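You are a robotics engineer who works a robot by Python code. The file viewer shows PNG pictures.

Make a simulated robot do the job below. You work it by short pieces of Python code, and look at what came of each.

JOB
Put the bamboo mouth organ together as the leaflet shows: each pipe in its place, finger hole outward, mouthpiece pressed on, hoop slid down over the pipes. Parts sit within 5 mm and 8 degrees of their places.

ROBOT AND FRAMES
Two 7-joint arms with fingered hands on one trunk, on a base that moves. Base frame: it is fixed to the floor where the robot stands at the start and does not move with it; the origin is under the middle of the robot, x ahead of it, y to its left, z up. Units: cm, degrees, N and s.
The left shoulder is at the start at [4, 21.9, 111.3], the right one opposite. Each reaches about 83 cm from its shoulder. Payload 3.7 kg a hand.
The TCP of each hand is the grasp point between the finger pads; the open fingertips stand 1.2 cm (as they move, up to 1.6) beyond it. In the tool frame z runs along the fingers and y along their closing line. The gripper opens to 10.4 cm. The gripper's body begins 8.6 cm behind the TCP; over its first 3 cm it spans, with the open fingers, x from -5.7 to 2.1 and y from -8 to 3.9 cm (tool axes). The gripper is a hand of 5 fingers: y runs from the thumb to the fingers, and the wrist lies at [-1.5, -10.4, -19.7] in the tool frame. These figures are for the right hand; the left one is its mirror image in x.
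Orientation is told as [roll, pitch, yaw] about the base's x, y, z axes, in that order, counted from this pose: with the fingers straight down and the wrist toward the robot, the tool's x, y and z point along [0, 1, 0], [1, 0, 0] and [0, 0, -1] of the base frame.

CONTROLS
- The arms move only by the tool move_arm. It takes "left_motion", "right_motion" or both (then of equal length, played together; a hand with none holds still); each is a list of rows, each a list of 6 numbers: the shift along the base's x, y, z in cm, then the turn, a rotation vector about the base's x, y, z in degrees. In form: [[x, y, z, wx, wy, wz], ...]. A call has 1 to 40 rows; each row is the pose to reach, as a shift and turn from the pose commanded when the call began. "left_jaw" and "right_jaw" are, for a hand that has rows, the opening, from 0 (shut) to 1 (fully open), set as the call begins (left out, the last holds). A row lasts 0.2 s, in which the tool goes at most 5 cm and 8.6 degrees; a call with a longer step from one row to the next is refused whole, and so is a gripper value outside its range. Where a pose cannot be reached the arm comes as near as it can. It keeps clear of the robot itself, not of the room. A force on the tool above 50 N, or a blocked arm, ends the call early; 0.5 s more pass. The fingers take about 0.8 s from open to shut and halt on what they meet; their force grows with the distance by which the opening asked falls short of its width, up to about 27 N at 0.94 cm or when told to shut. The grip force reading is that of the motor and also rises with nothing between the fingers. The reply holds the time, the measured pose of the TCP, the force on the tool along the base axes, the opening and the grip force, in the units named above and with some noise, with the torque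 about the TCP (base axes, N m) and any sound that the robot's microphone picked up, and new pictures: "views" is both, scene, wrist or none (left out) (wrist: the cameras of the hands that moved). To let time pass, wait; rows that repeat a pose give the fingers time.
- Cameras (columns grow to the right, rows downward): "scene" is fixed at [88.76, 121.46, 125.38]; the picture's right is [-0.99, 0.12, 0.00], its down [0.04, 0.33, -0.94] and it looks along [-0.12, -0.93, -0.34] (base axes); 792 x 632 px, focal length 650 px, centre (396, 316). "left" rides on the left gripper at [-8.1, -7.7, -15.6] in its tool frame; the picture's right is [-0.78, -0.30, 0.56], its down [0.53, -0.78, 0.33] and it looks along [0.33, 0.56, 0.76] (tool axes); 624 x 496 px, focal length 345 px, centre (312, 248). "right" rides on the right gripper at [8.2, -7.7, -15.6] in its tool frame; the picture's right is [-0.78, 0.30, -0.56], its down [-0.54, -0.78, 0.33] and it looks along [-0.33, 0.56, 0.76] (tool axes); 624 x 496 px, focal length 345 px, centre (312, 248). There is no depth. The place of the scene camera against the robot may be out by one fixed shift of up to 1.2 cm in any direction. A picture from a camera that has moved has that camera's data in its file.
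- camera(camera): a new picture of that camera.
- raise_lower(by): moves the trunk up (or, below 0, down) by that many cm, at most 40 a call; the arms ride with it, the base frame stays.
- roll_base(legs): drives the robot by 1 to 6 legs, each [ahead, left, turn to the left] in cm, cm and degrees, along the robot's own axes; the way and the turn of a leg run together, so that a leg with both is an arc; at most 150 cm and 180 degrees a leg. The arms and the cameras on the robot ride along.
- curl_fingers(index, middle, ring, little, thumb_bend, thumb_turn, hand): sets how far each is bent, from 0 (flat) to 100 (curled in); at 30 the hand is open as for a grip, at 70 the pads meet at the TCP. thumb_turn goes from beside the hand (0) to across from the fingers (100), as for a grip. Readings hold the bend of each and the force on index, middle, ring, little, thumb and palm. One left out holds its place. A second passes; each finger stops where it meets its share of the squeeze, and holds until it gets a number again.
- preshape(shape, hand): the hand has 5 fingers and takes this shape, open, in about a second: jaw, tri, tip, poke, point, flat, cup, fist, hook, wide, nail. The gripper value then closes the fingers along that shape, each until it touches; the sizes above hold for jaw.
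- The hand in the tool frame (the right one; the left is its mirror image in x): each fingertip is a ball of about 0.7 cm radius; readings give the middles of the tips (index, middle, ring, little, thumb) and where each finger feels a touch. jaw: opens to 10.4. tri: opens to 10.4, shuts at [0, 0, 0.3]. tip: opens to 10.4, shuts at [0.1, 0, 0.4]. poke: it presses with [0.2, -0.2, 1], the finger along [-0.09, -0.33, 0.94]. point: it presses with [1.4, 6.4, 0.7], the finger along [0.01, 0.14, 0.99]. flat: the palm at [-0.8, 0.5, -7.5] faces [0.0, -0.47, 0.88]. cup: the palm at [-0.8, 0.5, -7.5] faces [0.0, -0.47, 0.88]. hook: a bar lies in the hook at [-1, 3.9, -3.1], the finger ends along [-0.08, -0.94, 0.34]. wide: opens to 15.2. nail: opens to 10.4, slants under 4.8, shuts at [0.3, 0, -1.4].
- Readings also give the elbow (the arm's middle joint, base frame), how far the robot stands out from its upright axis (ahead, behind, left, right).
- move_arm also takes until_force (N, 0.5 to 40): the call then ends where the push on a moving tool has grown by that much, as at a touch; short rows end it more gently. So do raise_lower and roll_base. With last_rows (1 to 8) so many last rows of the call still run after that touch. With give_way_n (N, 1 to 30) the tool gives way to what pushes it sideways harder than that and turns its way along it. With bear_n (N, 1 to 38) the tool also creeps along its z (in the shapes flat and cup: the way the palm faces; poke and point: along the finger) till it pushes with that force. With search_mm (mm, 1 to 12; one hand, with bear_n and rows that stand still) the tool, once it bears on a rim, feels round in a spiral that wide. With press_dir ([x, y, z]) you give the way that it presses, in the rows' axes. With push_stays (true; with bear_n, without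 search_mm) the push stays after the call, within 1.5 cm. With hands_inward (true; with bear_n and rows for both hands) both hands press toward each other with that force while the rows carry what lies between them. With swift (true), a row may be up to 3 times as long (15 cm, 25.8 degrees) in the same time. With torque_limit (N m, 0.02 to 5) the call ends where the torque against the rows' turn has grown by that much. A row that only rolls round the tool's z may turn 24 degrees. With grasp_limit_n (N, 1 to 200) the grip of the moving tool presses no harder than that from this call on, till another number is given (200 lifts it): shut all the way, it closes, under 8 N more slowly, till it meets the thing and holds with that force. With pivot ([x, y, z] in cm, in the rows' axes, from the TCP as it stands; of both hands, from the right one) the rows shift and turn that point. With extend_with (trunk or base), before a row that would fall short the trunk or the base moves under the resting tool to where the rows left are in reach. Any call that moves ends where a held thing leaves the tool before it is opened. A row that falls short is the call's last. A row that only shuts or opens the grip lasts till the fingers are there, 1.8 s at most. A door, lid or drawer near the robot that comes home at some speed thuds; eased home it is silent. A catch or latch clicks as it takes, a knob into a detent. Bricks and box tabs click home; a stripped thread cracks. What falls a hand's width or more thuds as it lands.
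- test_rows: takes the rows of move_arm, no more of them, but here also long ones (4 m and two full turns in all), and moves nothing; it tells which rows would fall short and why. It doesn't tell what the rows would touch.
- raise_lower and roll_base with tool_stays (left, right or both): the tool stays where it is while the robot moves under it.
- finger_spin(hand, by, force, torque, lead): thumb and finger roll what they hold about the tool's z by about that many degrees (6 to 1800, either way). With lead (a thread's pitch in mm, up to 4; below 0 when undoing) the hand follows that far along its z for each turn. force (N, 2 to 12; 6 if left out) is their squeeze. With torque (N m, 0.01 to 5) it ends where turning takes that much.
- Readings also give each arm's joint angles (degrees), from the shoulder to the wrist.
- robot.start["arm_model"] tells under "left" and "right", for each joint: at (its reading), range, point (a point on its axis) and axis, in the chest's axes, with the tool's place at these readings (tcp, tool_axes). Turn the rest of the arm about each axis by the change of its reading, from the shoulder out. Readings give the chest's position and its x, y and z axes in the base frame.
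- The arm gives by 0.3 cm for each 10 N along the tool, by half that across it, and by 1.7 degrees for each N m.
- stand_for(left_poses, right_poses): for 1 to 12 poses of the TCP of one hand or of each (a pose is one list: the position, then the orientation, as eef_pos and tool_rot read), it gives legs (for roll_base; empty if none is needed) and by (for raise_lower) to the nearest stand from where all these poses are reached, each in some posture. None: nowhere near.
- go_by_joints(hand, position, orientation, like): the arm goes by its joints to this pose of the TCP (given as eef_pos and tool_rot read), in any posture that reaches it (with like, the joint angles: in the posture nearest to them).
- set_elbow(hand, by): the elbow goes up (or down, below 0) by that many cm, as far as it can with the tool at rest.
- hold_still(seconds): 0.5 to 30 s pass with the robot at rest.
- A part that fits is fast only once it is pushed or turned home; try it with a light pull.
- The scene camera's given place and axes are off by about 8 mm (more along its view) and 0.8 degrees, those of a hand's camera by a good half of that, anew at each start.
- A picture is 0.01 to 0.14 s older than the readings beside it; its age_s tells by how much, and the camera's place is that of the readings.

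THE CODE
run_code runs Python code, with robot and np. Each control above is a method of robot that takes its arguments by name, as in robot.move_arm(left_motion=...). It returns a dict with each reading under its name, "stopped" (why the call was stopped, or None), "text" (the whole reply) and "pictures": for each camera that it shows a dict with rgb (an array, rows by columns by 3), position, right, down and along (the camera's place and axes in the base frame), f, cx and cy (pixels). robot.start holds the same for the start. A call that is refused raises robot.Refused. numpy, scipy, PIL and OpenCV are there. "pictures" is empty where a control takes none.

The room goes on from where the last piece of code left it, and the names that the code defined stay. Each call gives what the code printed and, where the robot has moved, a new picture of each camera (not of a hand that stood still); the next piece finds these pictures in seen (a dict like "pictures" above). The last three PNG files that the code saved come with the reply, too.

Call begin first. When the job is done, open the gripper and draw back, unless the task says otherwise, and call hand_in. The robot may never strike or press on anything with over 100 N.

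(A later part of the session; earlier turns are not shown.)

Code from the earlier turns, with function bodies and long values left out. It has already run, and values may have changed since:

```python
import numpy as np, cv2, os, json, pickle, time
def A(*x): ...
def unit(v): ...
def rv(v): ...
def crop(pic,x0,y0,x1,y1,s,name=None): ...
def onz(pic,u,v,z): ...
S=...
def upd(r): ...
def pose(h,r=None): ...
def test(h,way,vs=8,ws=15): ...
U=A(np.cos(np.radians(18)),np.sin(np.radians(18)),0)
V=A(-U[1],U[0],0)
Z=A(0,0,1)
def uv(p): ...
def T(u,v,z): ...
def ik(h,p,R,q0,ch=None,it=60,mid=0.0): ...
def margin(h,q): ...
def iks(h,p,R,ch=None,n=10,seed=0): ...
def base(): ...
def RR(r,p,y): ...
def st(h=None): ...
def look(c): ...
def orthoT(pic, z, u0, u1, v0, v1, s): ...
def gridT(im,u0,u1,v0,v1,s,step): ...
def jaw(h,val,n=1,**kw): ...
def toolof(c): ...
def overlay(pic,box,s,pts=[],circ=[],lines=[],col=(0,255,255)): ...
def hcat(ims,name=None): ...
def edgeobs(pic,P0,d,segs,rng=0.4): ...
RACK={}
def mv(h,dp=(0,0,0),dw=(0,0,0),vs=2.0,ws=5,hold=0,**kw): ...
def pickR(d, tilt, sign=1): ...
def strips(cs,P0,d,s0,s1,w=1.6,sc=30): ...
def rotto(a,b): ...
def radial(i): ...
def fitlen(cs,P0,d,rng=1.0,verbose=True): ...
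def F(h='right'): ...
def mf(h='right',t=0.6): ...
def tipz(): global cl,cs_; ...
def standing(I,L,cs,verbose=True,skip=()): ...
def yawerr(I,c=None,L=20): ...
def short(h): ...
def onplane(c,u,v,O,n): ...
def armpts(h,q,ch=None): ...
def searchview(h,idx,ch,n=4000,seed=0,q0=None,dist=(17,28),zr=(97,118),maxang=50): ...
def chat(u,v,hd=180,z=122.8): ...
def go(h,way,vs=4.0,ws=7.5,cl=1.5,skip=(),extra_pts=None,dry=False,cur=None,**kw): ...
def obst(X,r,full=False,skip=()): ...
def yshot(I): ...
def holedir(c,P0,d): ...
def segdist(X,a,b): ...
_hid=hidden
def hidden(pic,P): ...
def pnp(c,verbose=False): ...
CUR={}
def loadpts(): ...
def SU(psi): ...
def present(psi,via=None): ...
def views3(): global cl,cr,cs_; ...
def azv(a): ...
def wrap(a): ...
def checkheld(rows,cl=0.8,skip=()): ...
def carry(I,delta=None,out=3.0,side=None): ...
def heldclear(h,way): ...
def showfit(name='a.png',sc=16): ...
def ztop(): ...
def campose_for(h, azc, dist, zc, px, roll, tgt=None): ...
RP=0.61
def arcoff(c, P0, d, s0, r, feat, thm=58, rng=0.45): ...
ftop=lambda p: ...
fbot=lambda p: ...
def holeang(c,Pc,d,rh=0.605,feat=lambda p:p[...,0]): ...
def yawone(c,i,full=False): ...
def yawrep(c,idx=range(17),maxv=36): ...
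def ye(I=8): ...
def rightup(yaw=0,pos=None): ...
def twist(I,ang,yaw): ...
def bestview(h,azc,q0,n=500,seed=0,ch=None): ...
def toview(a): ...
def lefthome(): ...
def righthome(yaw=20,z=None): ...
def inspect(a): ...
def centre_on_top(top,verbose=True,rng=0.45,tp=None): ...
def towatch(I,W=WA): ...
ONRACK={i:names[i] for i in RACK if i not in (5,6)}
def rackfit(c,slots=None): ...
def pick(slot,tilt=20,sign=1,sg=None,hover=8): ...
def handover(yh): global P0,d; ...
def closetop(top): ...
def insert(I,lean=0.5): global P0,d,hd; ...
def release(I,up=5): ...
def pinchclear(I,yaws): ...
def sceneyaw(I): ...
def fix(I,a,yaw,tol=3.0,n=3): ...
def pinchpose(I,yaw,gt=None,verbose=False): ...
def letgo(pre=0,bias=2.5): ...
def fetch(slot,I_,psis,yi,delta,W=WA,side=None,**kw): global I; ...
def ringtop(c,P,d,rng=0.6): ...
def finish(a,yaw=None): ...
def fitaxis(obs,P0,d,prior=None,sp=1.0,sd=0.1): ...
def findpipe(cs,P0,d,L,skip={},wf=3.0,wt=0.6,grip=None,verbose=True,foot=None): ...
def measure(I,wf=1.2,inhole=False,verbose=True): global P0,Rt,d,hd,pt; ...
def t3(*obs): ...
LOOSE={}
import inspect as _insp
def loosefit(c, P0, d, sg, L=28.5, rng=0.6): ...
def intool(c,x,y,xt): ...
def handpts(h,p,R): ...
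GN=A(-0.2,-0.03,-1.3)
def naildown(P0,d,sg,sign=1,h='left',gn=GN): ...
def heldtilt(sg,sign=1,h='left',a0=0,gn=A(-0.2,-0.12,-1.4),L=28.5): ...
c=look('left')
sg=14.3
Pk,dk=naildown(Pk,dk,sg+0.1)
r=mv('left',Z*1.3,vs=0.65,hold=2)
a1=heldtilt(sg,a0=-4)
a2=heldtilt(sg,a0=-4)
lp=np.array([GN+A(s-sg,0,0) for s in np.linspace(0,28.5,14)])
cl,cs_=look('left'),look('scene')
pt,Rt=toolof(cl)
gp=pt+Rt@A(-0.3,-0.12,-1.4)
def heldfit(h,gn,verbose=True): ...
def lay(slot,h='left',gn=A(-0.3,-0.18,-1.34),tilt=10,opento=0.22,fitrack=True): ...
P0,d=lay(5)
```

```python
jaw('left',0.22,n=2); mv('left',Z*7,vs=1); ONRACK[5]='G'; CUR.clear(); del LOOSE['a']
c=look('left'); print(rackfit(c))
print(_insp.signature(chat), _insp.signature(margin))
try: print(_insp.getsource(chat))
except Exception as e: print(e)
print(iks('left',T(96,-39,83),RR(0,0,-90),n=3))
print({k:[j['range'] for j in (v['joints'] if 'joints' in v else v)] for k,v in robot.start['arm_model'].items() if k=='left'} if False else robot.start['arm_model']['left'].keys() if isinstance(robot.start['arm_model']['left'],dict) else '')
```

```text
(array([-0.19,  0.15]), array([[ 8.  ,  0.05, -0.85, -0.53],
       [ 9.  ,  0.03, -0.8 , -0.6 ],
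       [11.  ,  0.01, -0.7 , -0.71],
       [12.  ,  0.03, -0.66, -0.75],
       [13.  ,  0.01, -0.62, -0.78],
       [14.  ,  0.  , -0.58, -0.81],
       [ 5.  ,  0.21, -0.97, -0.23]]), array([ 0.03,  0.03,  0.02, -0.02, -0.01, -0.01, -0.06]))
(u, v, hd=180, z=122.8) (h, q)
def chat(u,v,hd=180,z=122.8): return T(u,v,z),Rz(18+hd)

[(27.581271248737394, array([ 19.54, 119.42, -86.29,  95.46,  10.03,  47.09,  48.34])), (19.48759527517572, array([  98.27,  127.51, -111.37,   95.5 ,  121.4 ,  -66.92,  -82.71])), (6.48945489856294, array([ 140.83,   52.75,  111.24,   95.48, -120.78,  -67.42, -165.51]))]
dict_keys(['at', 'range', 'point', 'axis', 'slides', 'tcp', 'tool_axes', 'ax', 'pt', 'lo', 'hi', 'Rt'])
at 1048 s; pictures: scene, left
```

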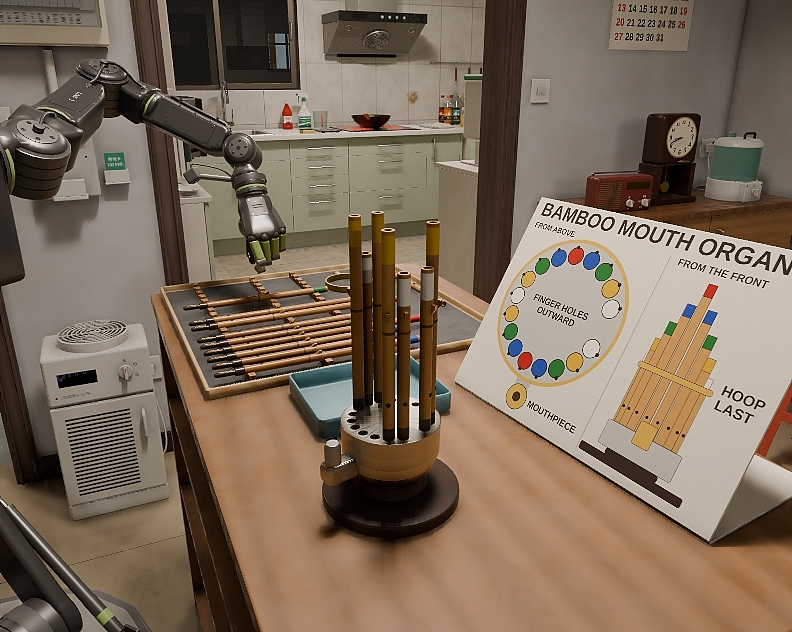

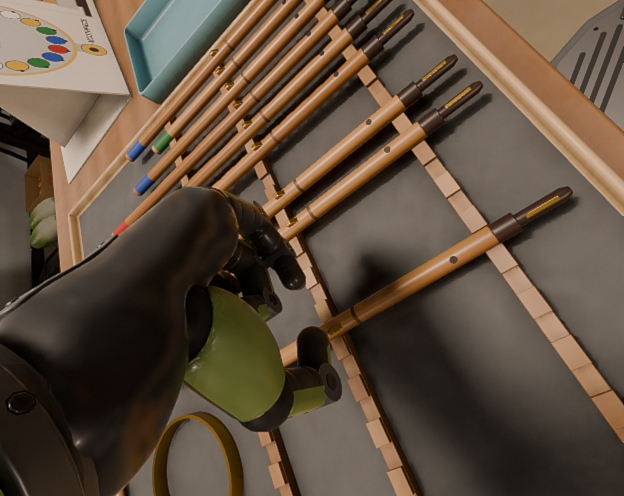

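```python
print(robot.start['arm_model']['left']['range'])
for (u,v,hd,z) in [(149.7,-15.7,130,113.8),(149.7,-15.7,160,113.8),(149.7,-15.7,180,113.8),(146,9,180,122.8),(146,9,180,113.8),(146,-5,180,118)]:
    ch=chat(u,v,hd,z)
    for nm,p,R in (('slot3 +90',T(96,-39,83),RR(0,0,90)),('slot7 +90',T(96,-27,83),RR(0,0,90)),('slot12 +90',T(98,-13,84.5),RR(0,0,90)),('slot16 +90',T(98,-1,84.5),RR(0,0,90))):
        o=iks('left',p,R,ch=ch,n=8)
        print((u,v,hd,z),nm,[(round(m),np.round(q).astype(int).tolist()) for m,q in o[:2]])
for y in (-180,-150,-130,30,60):
    o=iks('left',T(96,-39,83),RR(0,0,y),n=8); print(y,[(round(m),np.round(q).astype(int).tolist()) for m,q in o[:2]])
```

```text
[[-66.0, 170.0], [-23.0, 147.0], [-147.0, 147.0], [2.0, 144.0], [-164.0, 164.0], [-115.0, 115.0], [-172.0, 172.0]]
(149.7, -15.7, 130, 113.8) slot3 +90 [(26, [-10, 118, -42, 118, -98, 67, -14]), (26, [-5, 116, -44, 118, -99, 71, -15])]
(149.7, -15.7, 130, 113.8) slot7 +90 [(26, [-40, 120, -2, 115, -88, 77, -5]), (14, [107, -9, 131, 115, 36, 30, -97])]
(149.7, -15.7, 130, 113.8) slot12 +90 [(10, [96, 59, -117, 105, -89, 105, 5]), (2, [114, -21, 143, 105, -160, -47, 112])]
(149.7, -15.7, 130, 113.8) slot16 +90 [(12, [96, 36, -119, 82, -79, 103, 3])]
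(149.7, -15.7, 160, 113.8) slot3 +90 [(7, [36, -16, 33, 98, -71, -102, 58]), (6, [37, -17, 34, 98, 108, 101, -123])]
(149.7, -15.7, 160, 113.8) slot7 +90 [(15, [95, 35, -119, 89, -96, 100, -16])]
(149.7, -15.7, 160, 113.8) slot12 +90 [(14, [96, 11, -119, 73, -83, 101, -12]), (4, [95, 12, -118, 73, 96, -102, 168])]
(149.7, -15.7, 160, 113.8) slot16 +90 [(5, [86, -14, -111, 32, -91, 110, -26]), (3, [84, -13, -104, 32, 82, -112, 154])]
(149.7, -15.7, 180, 113.8) slot3 +90 [(19, [93, 23, -116, 77, -104, 96, -35]), (6, [40, -17, 6, 77, -58, -109, 73])]
(149.7, -15.7, 180, 113.8) slot7 +90 [(16, [91, 5, -116, 64, -96, 99, -31]), (13, [88, 6, -110, 64, 78, -102, 149])]
(149.7, -15.7, 180, 113.8) slot12 +90 [(5, [84, -18, -104, 40, 76, -109, 147]), (5, [84, -18, -105, 40, 77, -109, 147])]
(149.7, -15.7, 180, 113.8) slot16 +90 []
(146, 9, 180, 122.8) slot3 +90 [(32, [68, 53, -95, 73, 49, -83, 122]), (19, [38, -4, 40, 73, 124, 78, -127])]
(146, 9, 180, 122.8) slot7 +90 [(26, [76, 42, -107, 81, -123, 89, -41]), (22, [70, 43, -98, 81, 51, -93, 136])]
(146, 9, 180, 122.8) slot12 +90 [(21, [84, 24, -117, 85, -109, 94, -23]), (11, [73, 28, -100, 85, 59, -104, 152])]
(146, 9, 180, 122.8) slot16 +90 [(19, [83, 5, -117, 73, -101, 96, -19])]
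(146, 9, 180, 113.8) slot3 +90 [(18, [44, -5, 39, 82, 121, 88, -137]), (16, [46, -7, 42, 82, 118, 85, -138])]
(146, 9, 180, 113.8) slot7 +90 [(19, [91, 45, -112, 90, -115, 96, -42]), (11, [36, -12, 21, 90, -59, -101, 55])]
(146, 9, 180, 113.8) slot12 +90 [(18, [98, 26, -120, 93, -99, 97, -24]), (13, [93, 28, -113, 93, 76, -102, 155])]
(146, 9, 180, 113.8) slot16 +90 [(17, [98, 6, -120, 81, -89, 98, -18]), (10, [95, 8, -116, 81, 87, -101, 162])]
(146, -5, 180, 118) slot3 +90 [(21, [85, 42, -111, 87, -117, 94, -39]), (9, [33, -14, 20, 87, 122, 97, -119])]
(146, -5, 180, 118) slot7 +90 [(20, [88, 24, -117, 83, -106, 95, -27]), (12, [80, 27, -104, 83, 65, -103, 150])]
(146, -5, 180, 118) slot12 +90 [(17, [90, 3, -118, 75, -94, 98, -18]), (10, [87, 4, -113, 75, 81, -102, 162])]
(146, -5, 180, 118) slot16 +90 [(6, [79, -17, -105, 47, 76, -108, 155]), (5, [83, -18, -112, 47, -96, 105, -24])]
-180 [(35, [-6, 110, -45, 85, -42, 80, 17]), (31, [98, 28, 116, 85, 48, 84, -49])]
-150 [(33, [42, 106, -81, 82, -42, 82, 41]), (28, [108, 39, 119, 82, 49, 87, -24])]
-130 [(37, [38, 110, -83, 84, -28, 71, 48]), (32, [85, 112, -108, 84, 129, -83, -118])]
30 [(12, [48, -2, 93, 132, -29, -86, -40]), (12, [86, 7, 114, 132, -34, -63, -76])]
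60 [(16, [112, 13, 126, 128, -27, -19, -76]), (16, [105, 9, 123, 128, -41, -24, -58])]
at 1048 s; pictures: none, as the robot has not moved
```

```python
P0,d=LOOSE['b']; sg=14.2; Rp=pickR(d,0,-1); p=P0+sg*d-Rp@GN
p0,R0_=pose('left')
go('left',[(A(p0[0],p0[1],93),R0_),(T(80,-30,93),RR(0,0,-35)),(p+Z*11,Rp),(p+Z*4,Rp)],vs=2.5,ws=6,cl=-0.5); st('left')
c=look('left'); pt,Rt=toolof(c); Pk,dk=loosefit(c,P0,d,sg); print(uv(Pk),uv(dk),'off',Rt.T@(Pk+sg*dk-pt)-GN)
overlay(c,(0,0,624,496),2,lines=[[Pk+s*dk for s in np.linspace(0,28.5,20)]]).save('a.png')
hcat([gridT(orthoT(c,z,59,68,-36,-16,40),59,68,-36,-16,40,1) for z in (82.55,83.7)],'b.png')
```

```text
left uv [ 63.5  -31.99  85.85] rpy [-0.4  0.3  0.7] F [-0.3 -1.1  1.1] op 2.34 q [-63 109  20  47 114 -31  24] elb [101. -38. 117.]
loose n 12 res 0.0
[ 64.01 -46.33  83.16] [-0.02  1.   -0.  ] off [ 0.34 -0.12  3.92]
at 1053 s; pictures: scene, left, a.png, b.png
```

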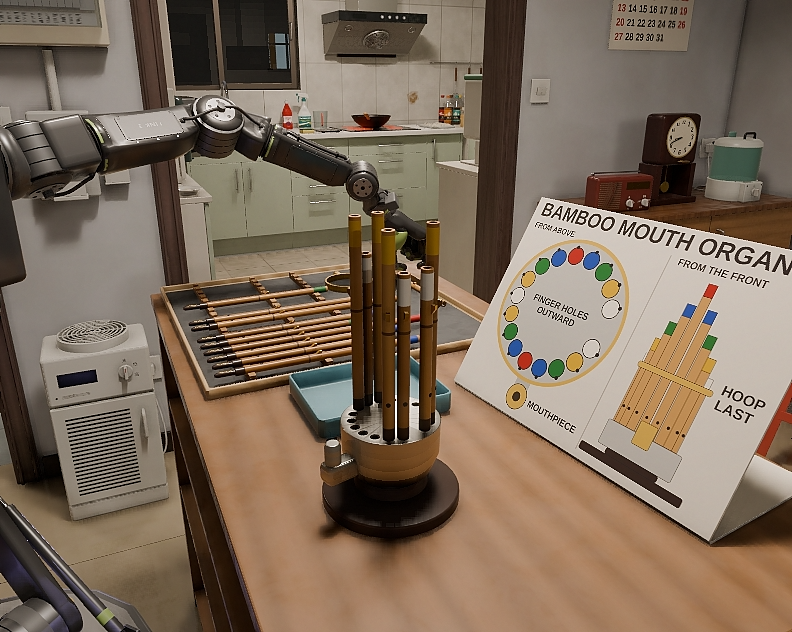

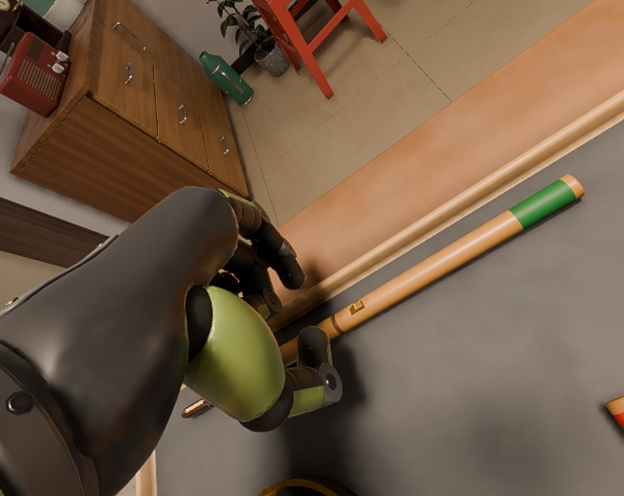

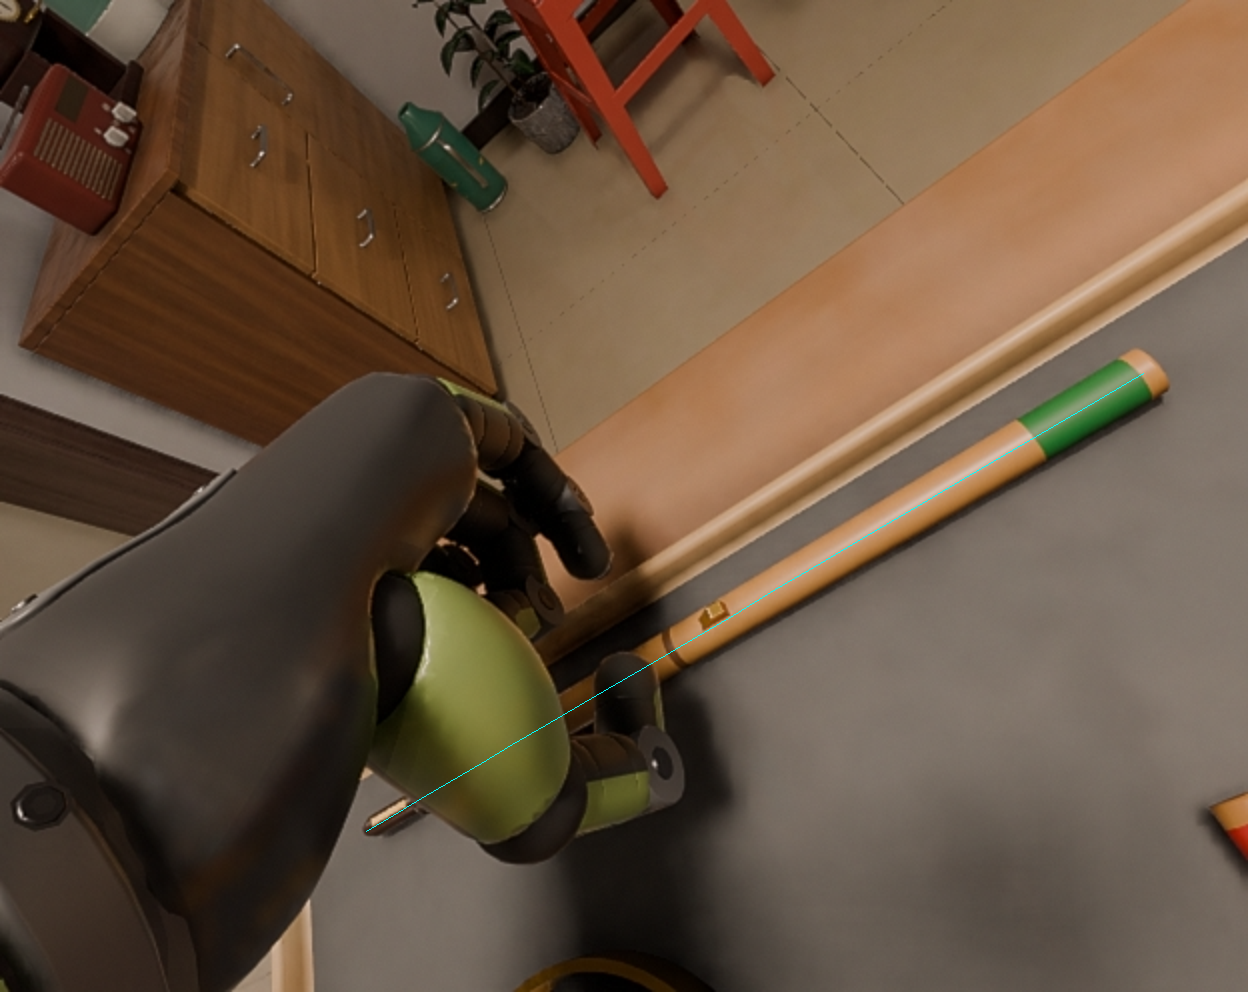

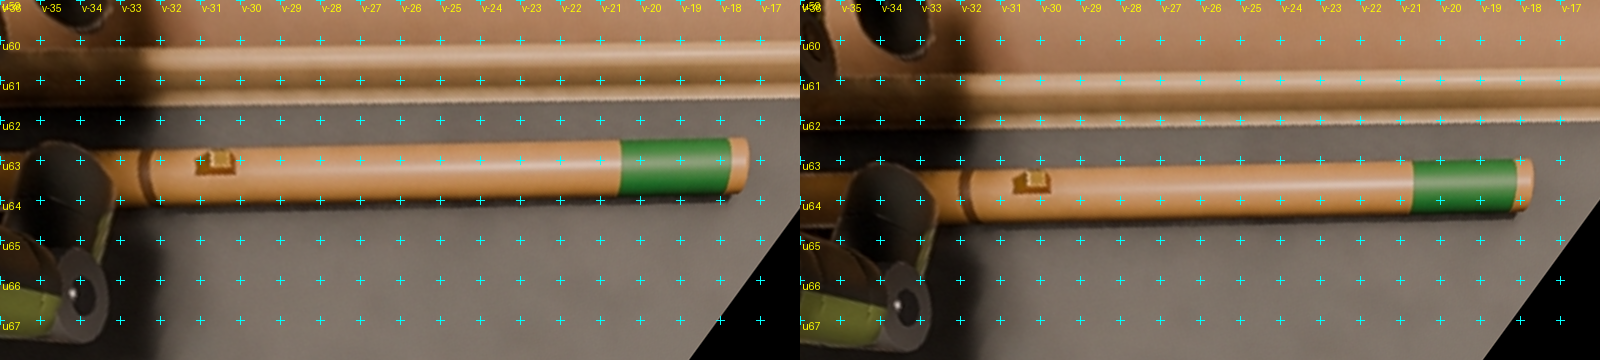

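```python
jaw('left',0.13,grasp_limit_n=2.5); print(short('left'))
gn=A(-0.2,0.02,-0.75)
c=look('left'); pt,Rt=toolof(c); Pk,dk=loosefit(c,Pk,dk,sg); e=Rt.T@(Pk+sg*dk-pt)-gn; print(e)
mv('left',Rt@A(e[0],e[1],e[2]-1.3),vs=0.5,until_force=2,hold=1)
c=look('left'); pt,Rt=toolof(c); Pk,dk=loosefit(c,Pk,dk,sg); e=Rt.T@(Pk+sg*dk-pt)-gn; print(e)
mv('left',Rt@A(0,e[1],0.4),vs=0.4,hold=1)
r=mv('left',Rt@A(0,0,e[2]-0.4),vs=0.12,until_force=1.5,hold=1)
c=look('left'); pt,Rt=toolof(c); Pk,dk=loosefit(c,Pk,dk,sg); print('in tool',Rt.T@(Pk+sg*dk-pt),short('left'),S['last'].get('left_touch')); st('left')
crop(c,200,180,500,400,4).save('a.png')
```

```text
op 1.47 gf 0.0 ff [0.0, 0.1] [[-0.31, 1.37, -1.41], [-0.2, -1.48, -1.68]]
loose n 12 res 0.0
[ 0.32 -0.17  3.35]
loose n 12 res 0.0
[-0.23  0.26  1.39]
loose n 11 res 0.0
in tool [-0.32 -0.    0.11] op 1.35 gf 0.1 ff [0.1, 0.0] [[-0.23, 1.41, -1.36], [-0.16, -1.4, -1.49]] [[-0.36, 0.46, -1.43], None, None, None, [-0.36, -0.79, -1.44]]
left uv [ 63.64 -32.45  83.3 ] rpy [-0.1  0.1  0.6] F [-0.7 -0.5  0.7] op 1.35 q [-67 116   2  46 148 -21   9] elb [100. -35. 117.]
at 1058 s; pictures: scene, left, a.png
```

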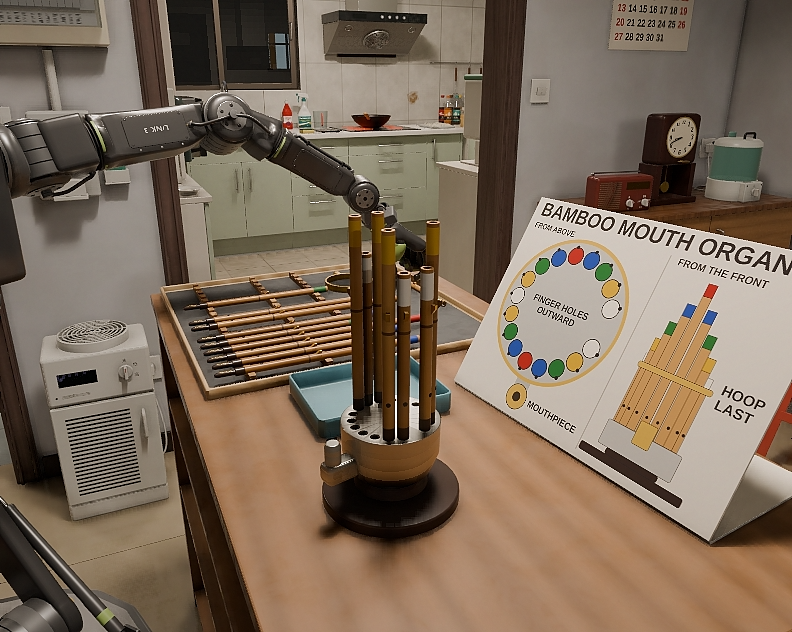

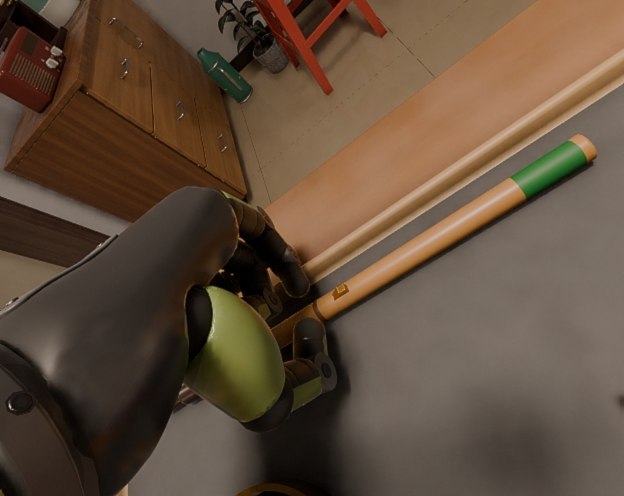

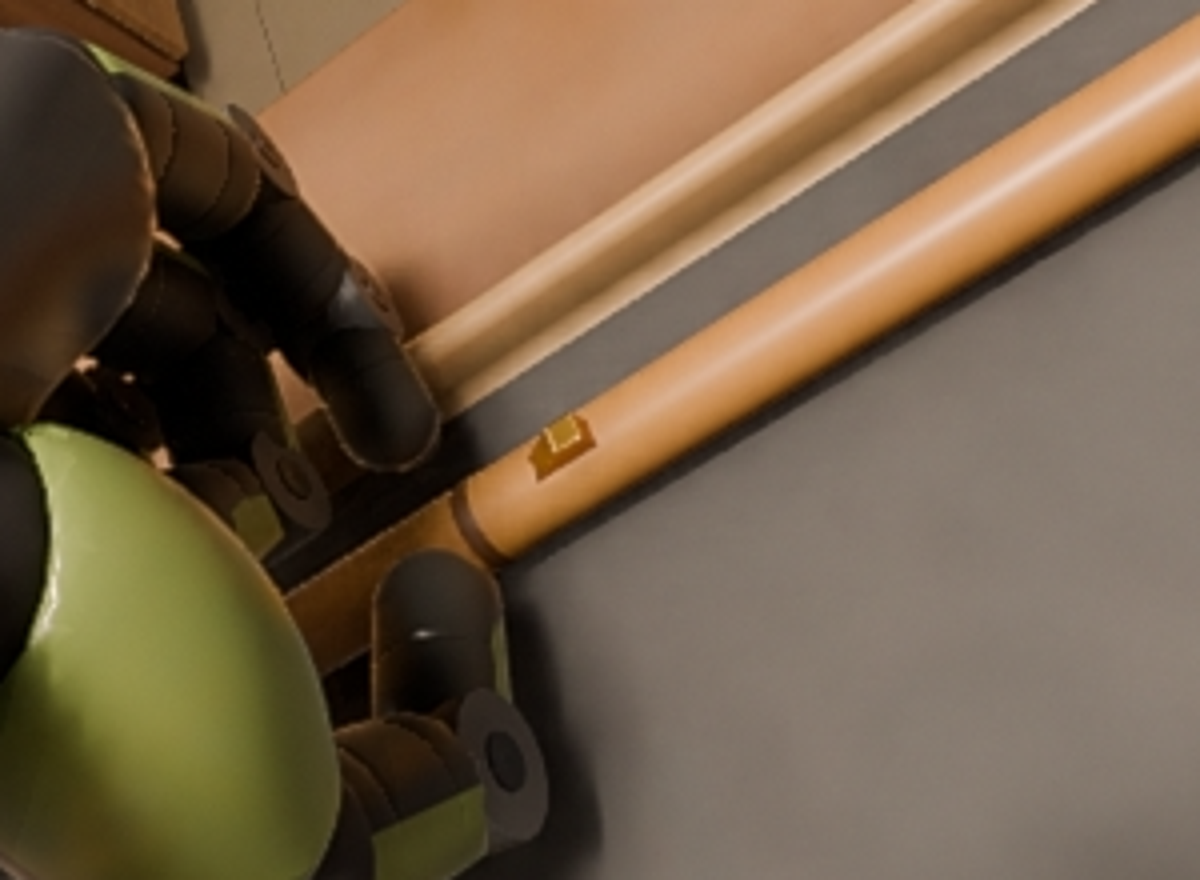

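```python
print([l for l in S['last']['text'].split('\n') if 'reach' in l or 'short' in l])
print(r['text'][:400])
mv('left',Z*3,vs=1,hold=1); st('left')
r=upd(robot.set_elbow(hand='left',by=-10)); st('left')
```

```text
['left hand out of reach, approached as far as the arm can: row 3 (row 3: joint 1 at its end (1 is at the shoulder); short by 0.3 cm and 0.0 degrees)']
t: 1057.9
left_eef_pos: [70.55, -11.2, 83.3]
left_tool_rot: [-0.1, 0.1, -161.4]
left_contact_force: [-0.7, -0.5, 0.7]
left_torque: [0.01, 0.04, -0.01]
left_opening: 1.35
left_grasp_force: 0.1
left_shape: nail
left_bend: [73.0, 93.0, 95.0, 96.0, 50.0, 100.0]
left_finger forces: [0.1, 0.0, 0.0, 0.1, 0.0, 0.1]
left_fingertips: [[-0.23, 1.41, -1.36], [0.87, -0.39, -4.74], [2.46, -0.75, -5.54], [3.66, 
left uv [ 63.7  -32.44  86.23] rpy [-0.1  0.   0.7] F [-1.1 -0.5  0.7] op 1.35 q [-57 116  -4  49 140 -24  14] elb [101. -35. 119.]
left uv [ 63.66 -32.49  86.22] rpy [-0.1  0.1  0.7] F [-0.2 -0.4 -0.5] op 1.35 q [-65 105  31  49 102 -34  27] elb [101. -39. 115.]
at 1060 s; pictures: scene, left
```

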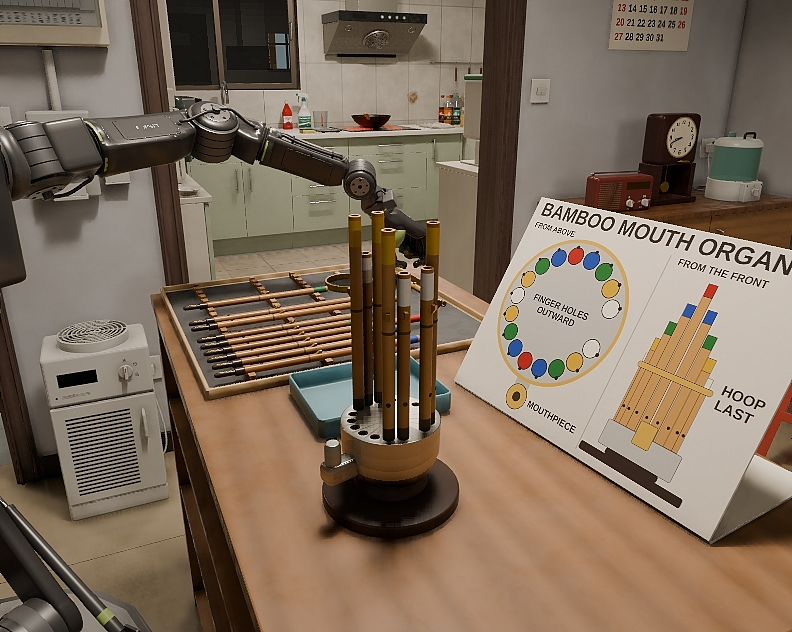

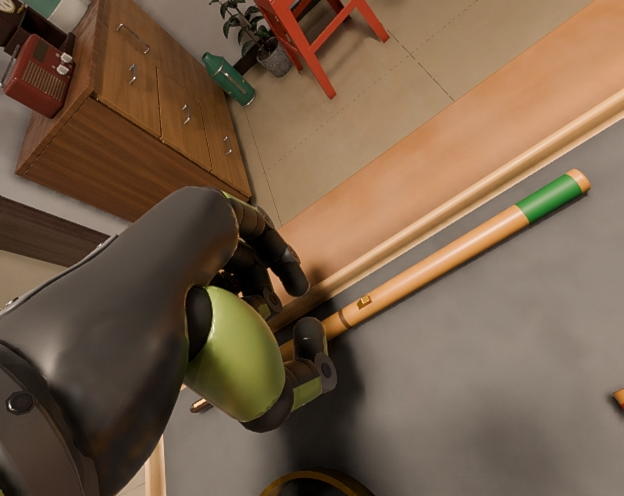

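```python
r=upd(robot.raise_lower(by=-5,tool_stays='left')); print(r['stopped']); st('left'); base()
p,R=pose('left'); print(test('left',[(p-Z*4.6,R),(p-Z*4.6+U*3,R)]))
q,e,an=ik('left',p-Z*4.6,R,A(S['last']['left_joint angles'])); print(q,e,an)
```

```text
None
left uv [ 63.65 -32.39  86.32] rpy [-0.1  0.1  0.7] F [ 1.1 -0.6  0.8] op 1.35 q [-55 103  32  51  94 -43  27] elb [102. -41. 112.]
base uv [149.72 -15.69] head-18 129.8 chest [149.88 -15.93 108.53] 129.9 out [47.0, 38.9, 82.5, 59.8] trunk [-32.0, 15.1]
every row is in reach
left fingertips at the last pose, as now bent (base frame): [[72.1, -10.4, 82.9], [74.1, -11.0, 86.3], [74.9, -12.4, 87.2], [75.4, -13.4, 87.8], [74.7, -9.6, 83.1]]
[-61.28 109.42  16.9   47.33 116.49 -30.24  22.43] 0.0021925470495794135 0.0030878209153826766
at 1062 s; pictures: scene, right
```

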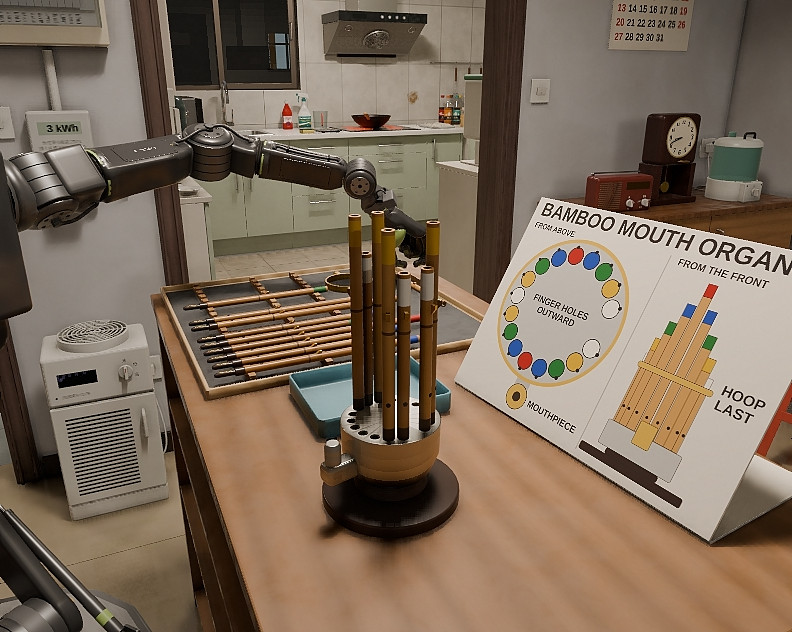

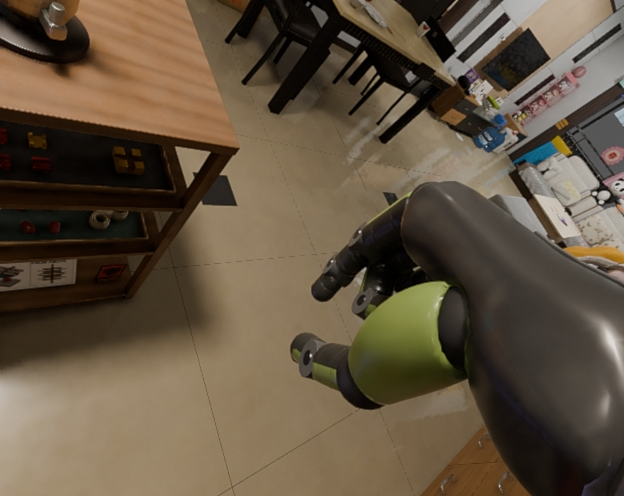

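```python
c=look('left'); pt,Rt=toolof(c); Pk,dk=loosefit(c,Pk,dk,sg); e=Rt.T@(Pk+sg*dk-pt)-gn; print(e)
mv('left',Rt@A(e[0],e[1],e[2]-1.3),vs=0.5,until_force=2,hold=1)
c=look('left'); pt,Rt=toolof(c); Pk,dk=loosefit(c,Pk,dk,sg); e=Rt.T@(Pk+sg*dk-pt)-gn; print(e)
mv('left',Rt@A(0,e[1],0.4),vs=0.4,hold=1)
r=mv('left',Rt@A(0,0,e[2]-0.4),vs=0.12,until_force=1.5,hold=1); print([l for l in r['text'].split('\n') if 'reach' in l])
c=look('left'); pt,Rt=toolof(c); Pk,dk=loosefit(c,Pk,dk,sg); print('in tool',Rt.T@(Pk+sg*dk-pt),short('left'),S['last'].get('left_touch')); st('left')
crop(c,200,180,500,400,4).save('a.png')
```

```text
loose n 13 res 0.0
[-0.09  0.05  3.84]
loose n 11 res 0.0
[-0.02  0.07  1.29]
STOPPED stopped in row 5 (left hand): the force on the tool changed by as much as was asked; the commanded pose now lies on the row's line, as far along as the tool got
[]
loose n 11 res 0.0
in tool [-0.28 -0.04 -0.17] op 1.34 gf 0.0 ff [0.5, 0.1] [[-0.23, 1.41, -1.36], [-0.16, -1.4, -1.49]] [[-0.24, 2.27, -0.84], None, None, None, None]
left uv [ 63.64 -32.4   82.98] rpy [-0.1  0.1  0.7] F [0.2 0.1 0.4] op 1.34 q [-61 105  29  49 102 -36  26] elb [101. -40. 112.]
at 1066 s; pictures: scene, left, a.png
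```

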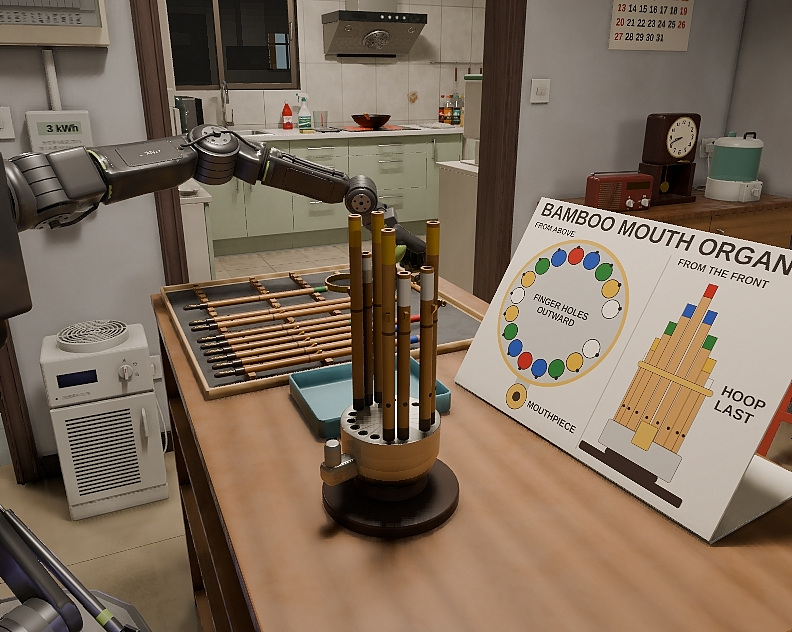

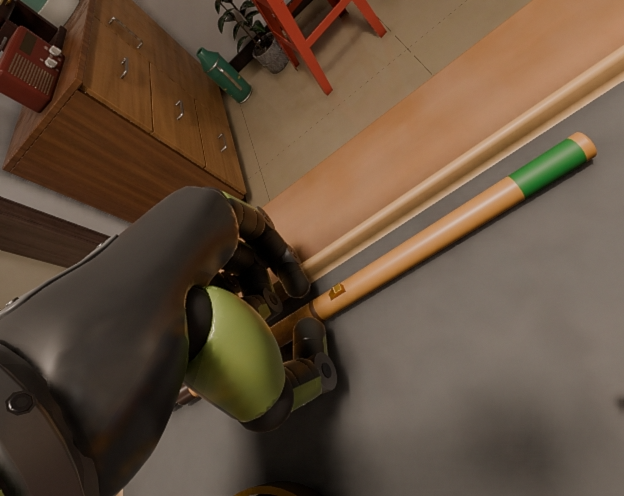

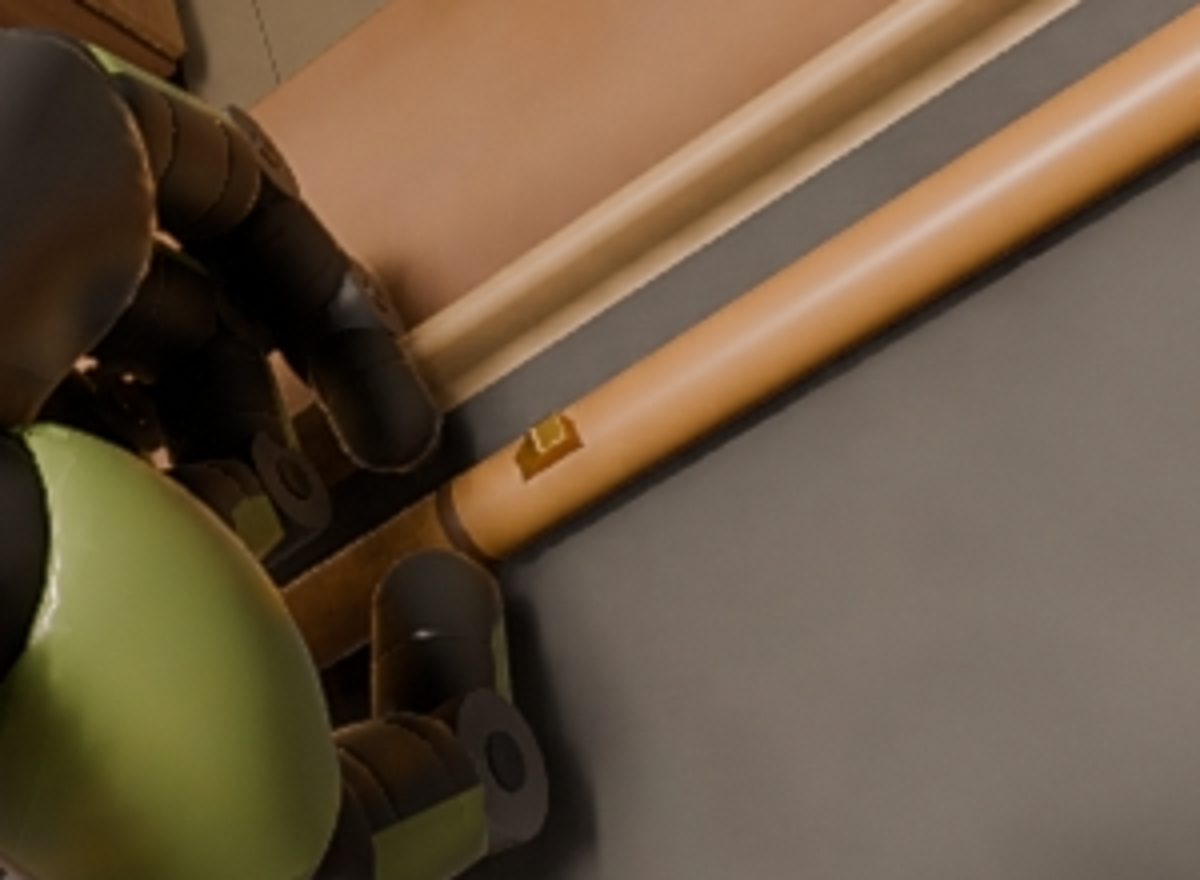

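```python
ims=[]
for k in range(3):
    r=mv('left',Rt@A(0,-0.38,0.3),vs=0.12,until_force=2.5,hold=1)
    c=look('left'); pt,Rt=toolof(c); Pk,dk=loosefit(c,Pk,dk,sg); print(uv(Pk+sg*dk),'in tool',Rt.T@(Pk+sg*dk-pt),short('left'),S['last'].get('left_touch'),S['last']['left_contact_force'])
    ims.append(crop(c,250,250,380,370,4))
    if r['stopped']: break
hcat(ims,'a.png')
```

```text
STOPPED stopped in row 4 (left hand): the force on the tool changed by as much as was asked; the commanded pose now lies on the row's line, as far along as the tool got
loose n 11 res 0.0
[ 63.6  -32.14  83.15] in tool [-0.23  0.21 -0.23] op 1.34 gf 0.2 ff [1.5, 0.0] [[-0.28, 1.32, -1.37], [-0.16, -1.4, -1.49]] [[-0.17, 2.37, -0.9], None, None, None, None] [0.6, 0.5, 0.9]
at 1067 s; pictures: scene, a.png
```

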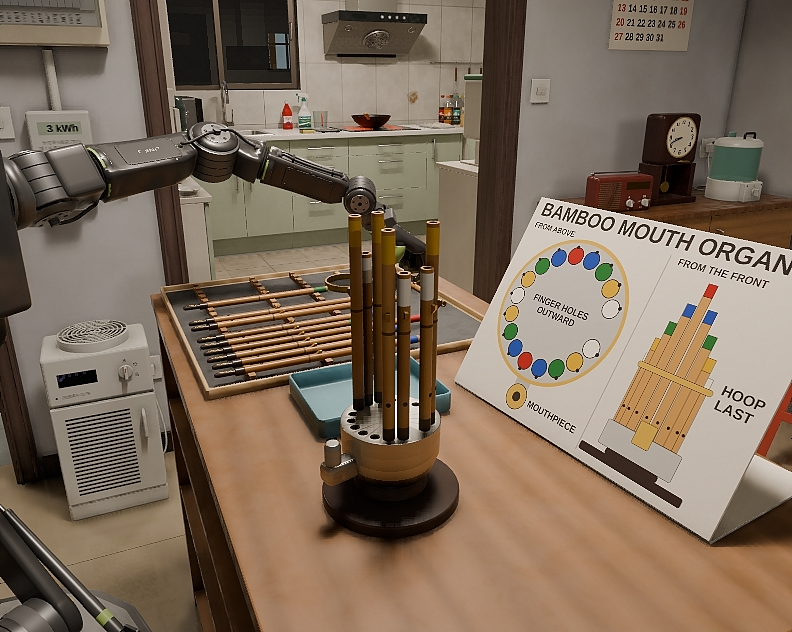

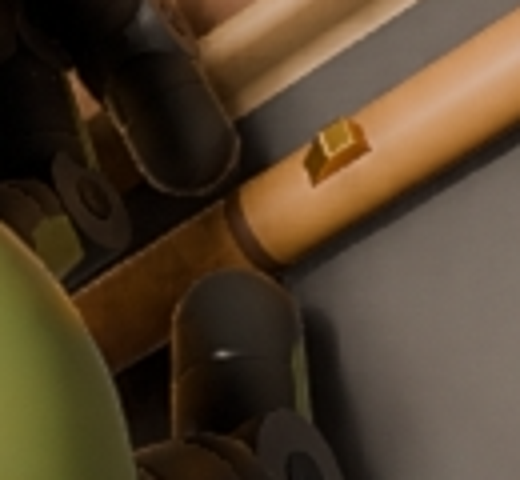

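```python
ims=[]
for k,(dy,dz) in enumerate(((-0.35,0.05),(-0.4,0.2),(-0.4,0.2),(-0.4,0.2))):
    r=mv('left',Rt@A(0,dy,dz),vs=0.12,until_force=3,hold=1)
    c=look('left'); pt,Rt=toolof(c); Pk,dk=loosefit(c,Pk,dk,sg); print(uv(Pk+sg*dk),uv(dk),'in tool',Rt.T@(Pk+sg*dk-pt),short('left'),S['last'].get('left_touch'),S['last']['left_contact_force'])
    ims.append(crop(c,250,250,380,370,3))
    if r['stopped']: break
hcat(ims,'a.png')
```

```text
loose n 11 res 0.0
[ 63.62 -32.13  83.15] [-0.02  1.   -0.  ] in tool [-0.27  0.45 -0.3 ] op 1.44 gf 0.1 ff [2.2, 0.1] [[-0.37, 1.48, -1.39], [-0.16, -1.4, -1.49]] [[0.0, 3.17, -1.51], None, None, None, None] [-1.7, 0.6, 1.4]
STOPPED stopped in row 5 (left hand): the force on the tool changed by as much as was asked; the commanded pose now lies on the row's line, as far along as the tool got
loose n 11 res 0.0
[ 63.83 -32.13  83.15] [-0.03  1.   -0.  ] in tool [-0.41  0.35 -0.31] op 1.38 gf 0.1 ff [2.4, 0.0] [[-0.29, 1.43, -1.44], [-0.16, -1.53, -1.47]] [[0.1, 3.21, -1.78], None, None, None, None] [0.0, -0.9, 0.8]
at 1070 s; pictures: scene, left, a.png
```

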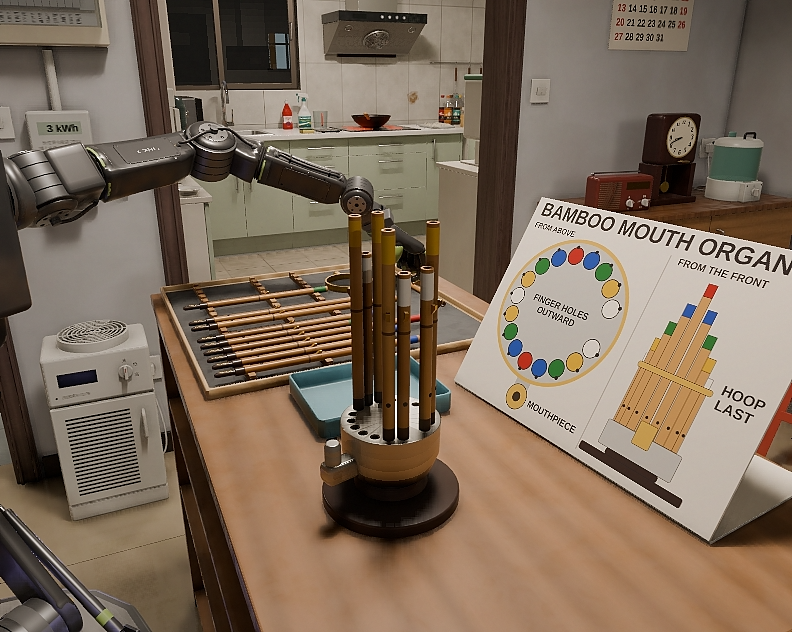

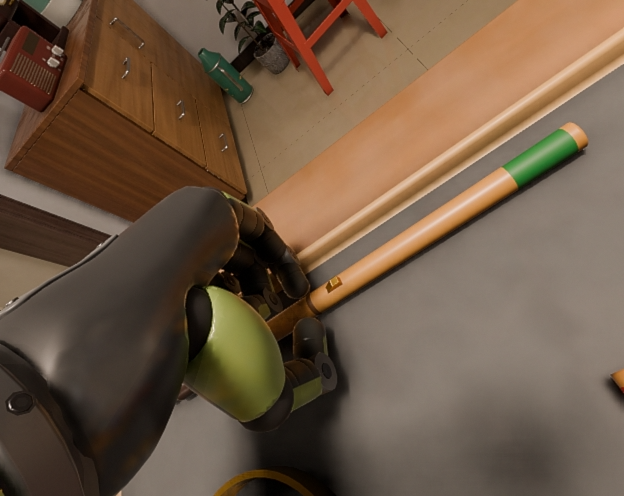

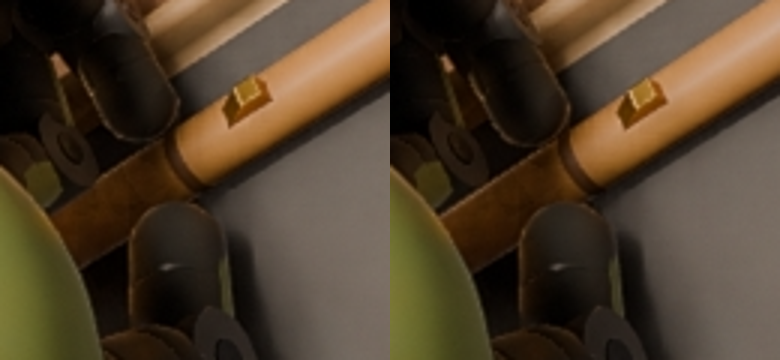

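```python
ims=[]
for k,(dy,dz) in enumerate(((-0.4,0.0),(-0.4,0.08),(-0.4,0.12),(-0.4,0.2))):
    r=mv('left',Rt@A(0,dy,dz),vs=0.12,until_force=3,hold=1)
    c=look('left'); pt,Rt=toolof(c); Pk,dk=loosefit(c,Pk,dk,sg); print(uv(Pk+sg*dk),uv(dk),'in tool',Rt.T@(Pk+sg*dk-pt),short('left'),S['last'].get('left_touch'),S['last']['left_contact_force'])
    ims.append(crop(c,250,250,380,370,3))
    if r['stopped']: break
hcat(ims,'a.png')
```

```text
loose n 11 res 0.0
[ 64.26 -32.12  83.15] [-0.05  1.   -0.  ] in tool [-0.32  0.42 -0.36] op 1.43 gf 0.0 ff [0.1, 0.1] [[-0.29, 1.48, -1.41], [-0.19, -1.48, -1.51]] [[0.1, 3.21, -1.78], None, None, None, None] [0.9, -0.1, 0.6]
loose n 11 res 0.0
[ 64.67 -32.1   83.15] [-0.06  1.   -0.  ] in tool [-0.33  0.37 -0.5 ] op 1.43 gf 0.0 ff [0.0, 0.0] [[-0.29, 1.48, -1.41], [-0.19, -1.48, -1.51]] [[0.1, 3.21, -1.78], None, None, None, None] [-0.4, 0.7, 0.1]
numpy/_core/fromnumeric.py:3860: RuntimeWarning: Mean of empty slice.
  return _methods._mean(a, axis=axis, dtype=dtype,
numpy/_core/_methods.py:144: RuntimeWarning: invalid value encountered in scalar divide
  ret = ret.dtype.type(ret / rcount)
Traceback (most recent call last):
  File "code127", line 5, in <module>
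    c=look('left'); pt,Rt=toolof(c); Pk,dk=loosefit(c,Pk,dk,sg); print(uv(Pk+sg*dk),uv(dk),'in tool',Rt.T@(Pk+sg*dk-pt),short('left'),S['last'].get('left_touch'),S['last']['left_contact_force'])
                                           ~~~~~~~~^^^^^^^^^^^^
  File "code103", line 7, in loosefit
    so=least_squares(lambda z:[(z[0]+z[1]*(o['s']-sg))*(hn@o['n'])-o['c'] for o in ob],[np.median([o['c']/(hn@o['n']) for o in ob]),0],loss='cauchy',f_scale=0.03)
ValueError: Initial guess is outside of provided bounds
at 1075 s; pictures: scene, left
```

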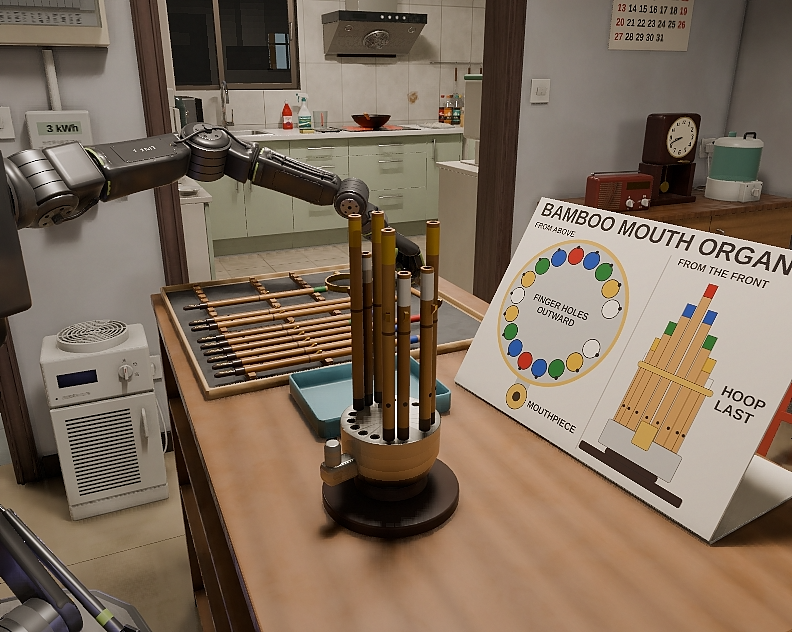

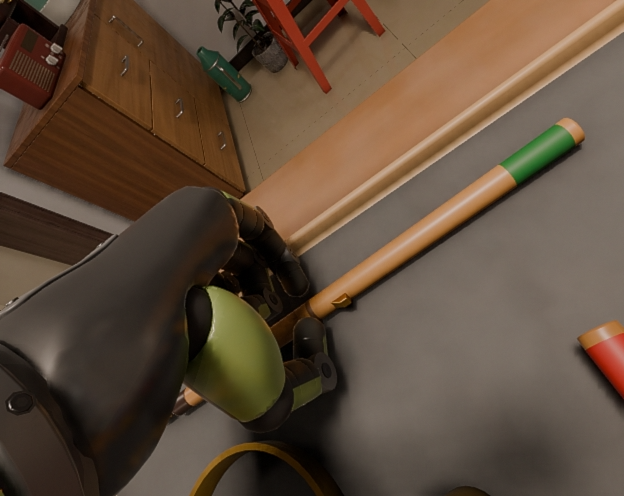

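```python
c=look('left'); pt,Rt=toolof(c)
a_=onz(c,575,131,83.15); b_=onz(c,320,306,83.15); dk=unit(a_-b_); Pk=a_-28.3*dk
Pk,dk=loosefit(c,Pk,dk,sg,rng=0.4); print(uv(Pk),uv(dk),'in tool',Rt.T@(Pk+sg*dk-pt)); st('left')
def lugpts(P0,d,h): return [P0+16.55*d+0.6*h,P0+16.55*d+1.05*h,P0+16.2*d+1.05*h,P0+15.7*d+0.6*h]
hn=np.cross(dk,Z); print(uv(hn))
overlay(c,(290,260,390,340),10,lines=[lugpts(Pk,dk,np.cos(np.radians(a))*Z+np.sin(np.radians(a))*hn) for a in (0,30,60,90)]).save('a.png')
```

```text
loose n 11 res 0.0
[ 66.44 -46.38  83.15] [-0.07  1.    0.  ] in tool [-0.14  0.07 -0.52]
left uv [ 65.47 -32.34  82.66] rpy [-0.2 -0.2  0.7] F [0.3 0.7 0.3] op 1.43 q [-50 101  21  58  91 -36  35] elb [102. -42. 112.]
[ 1.    0.07 -0.  ]
at 1075 s; pictures: a.png
```

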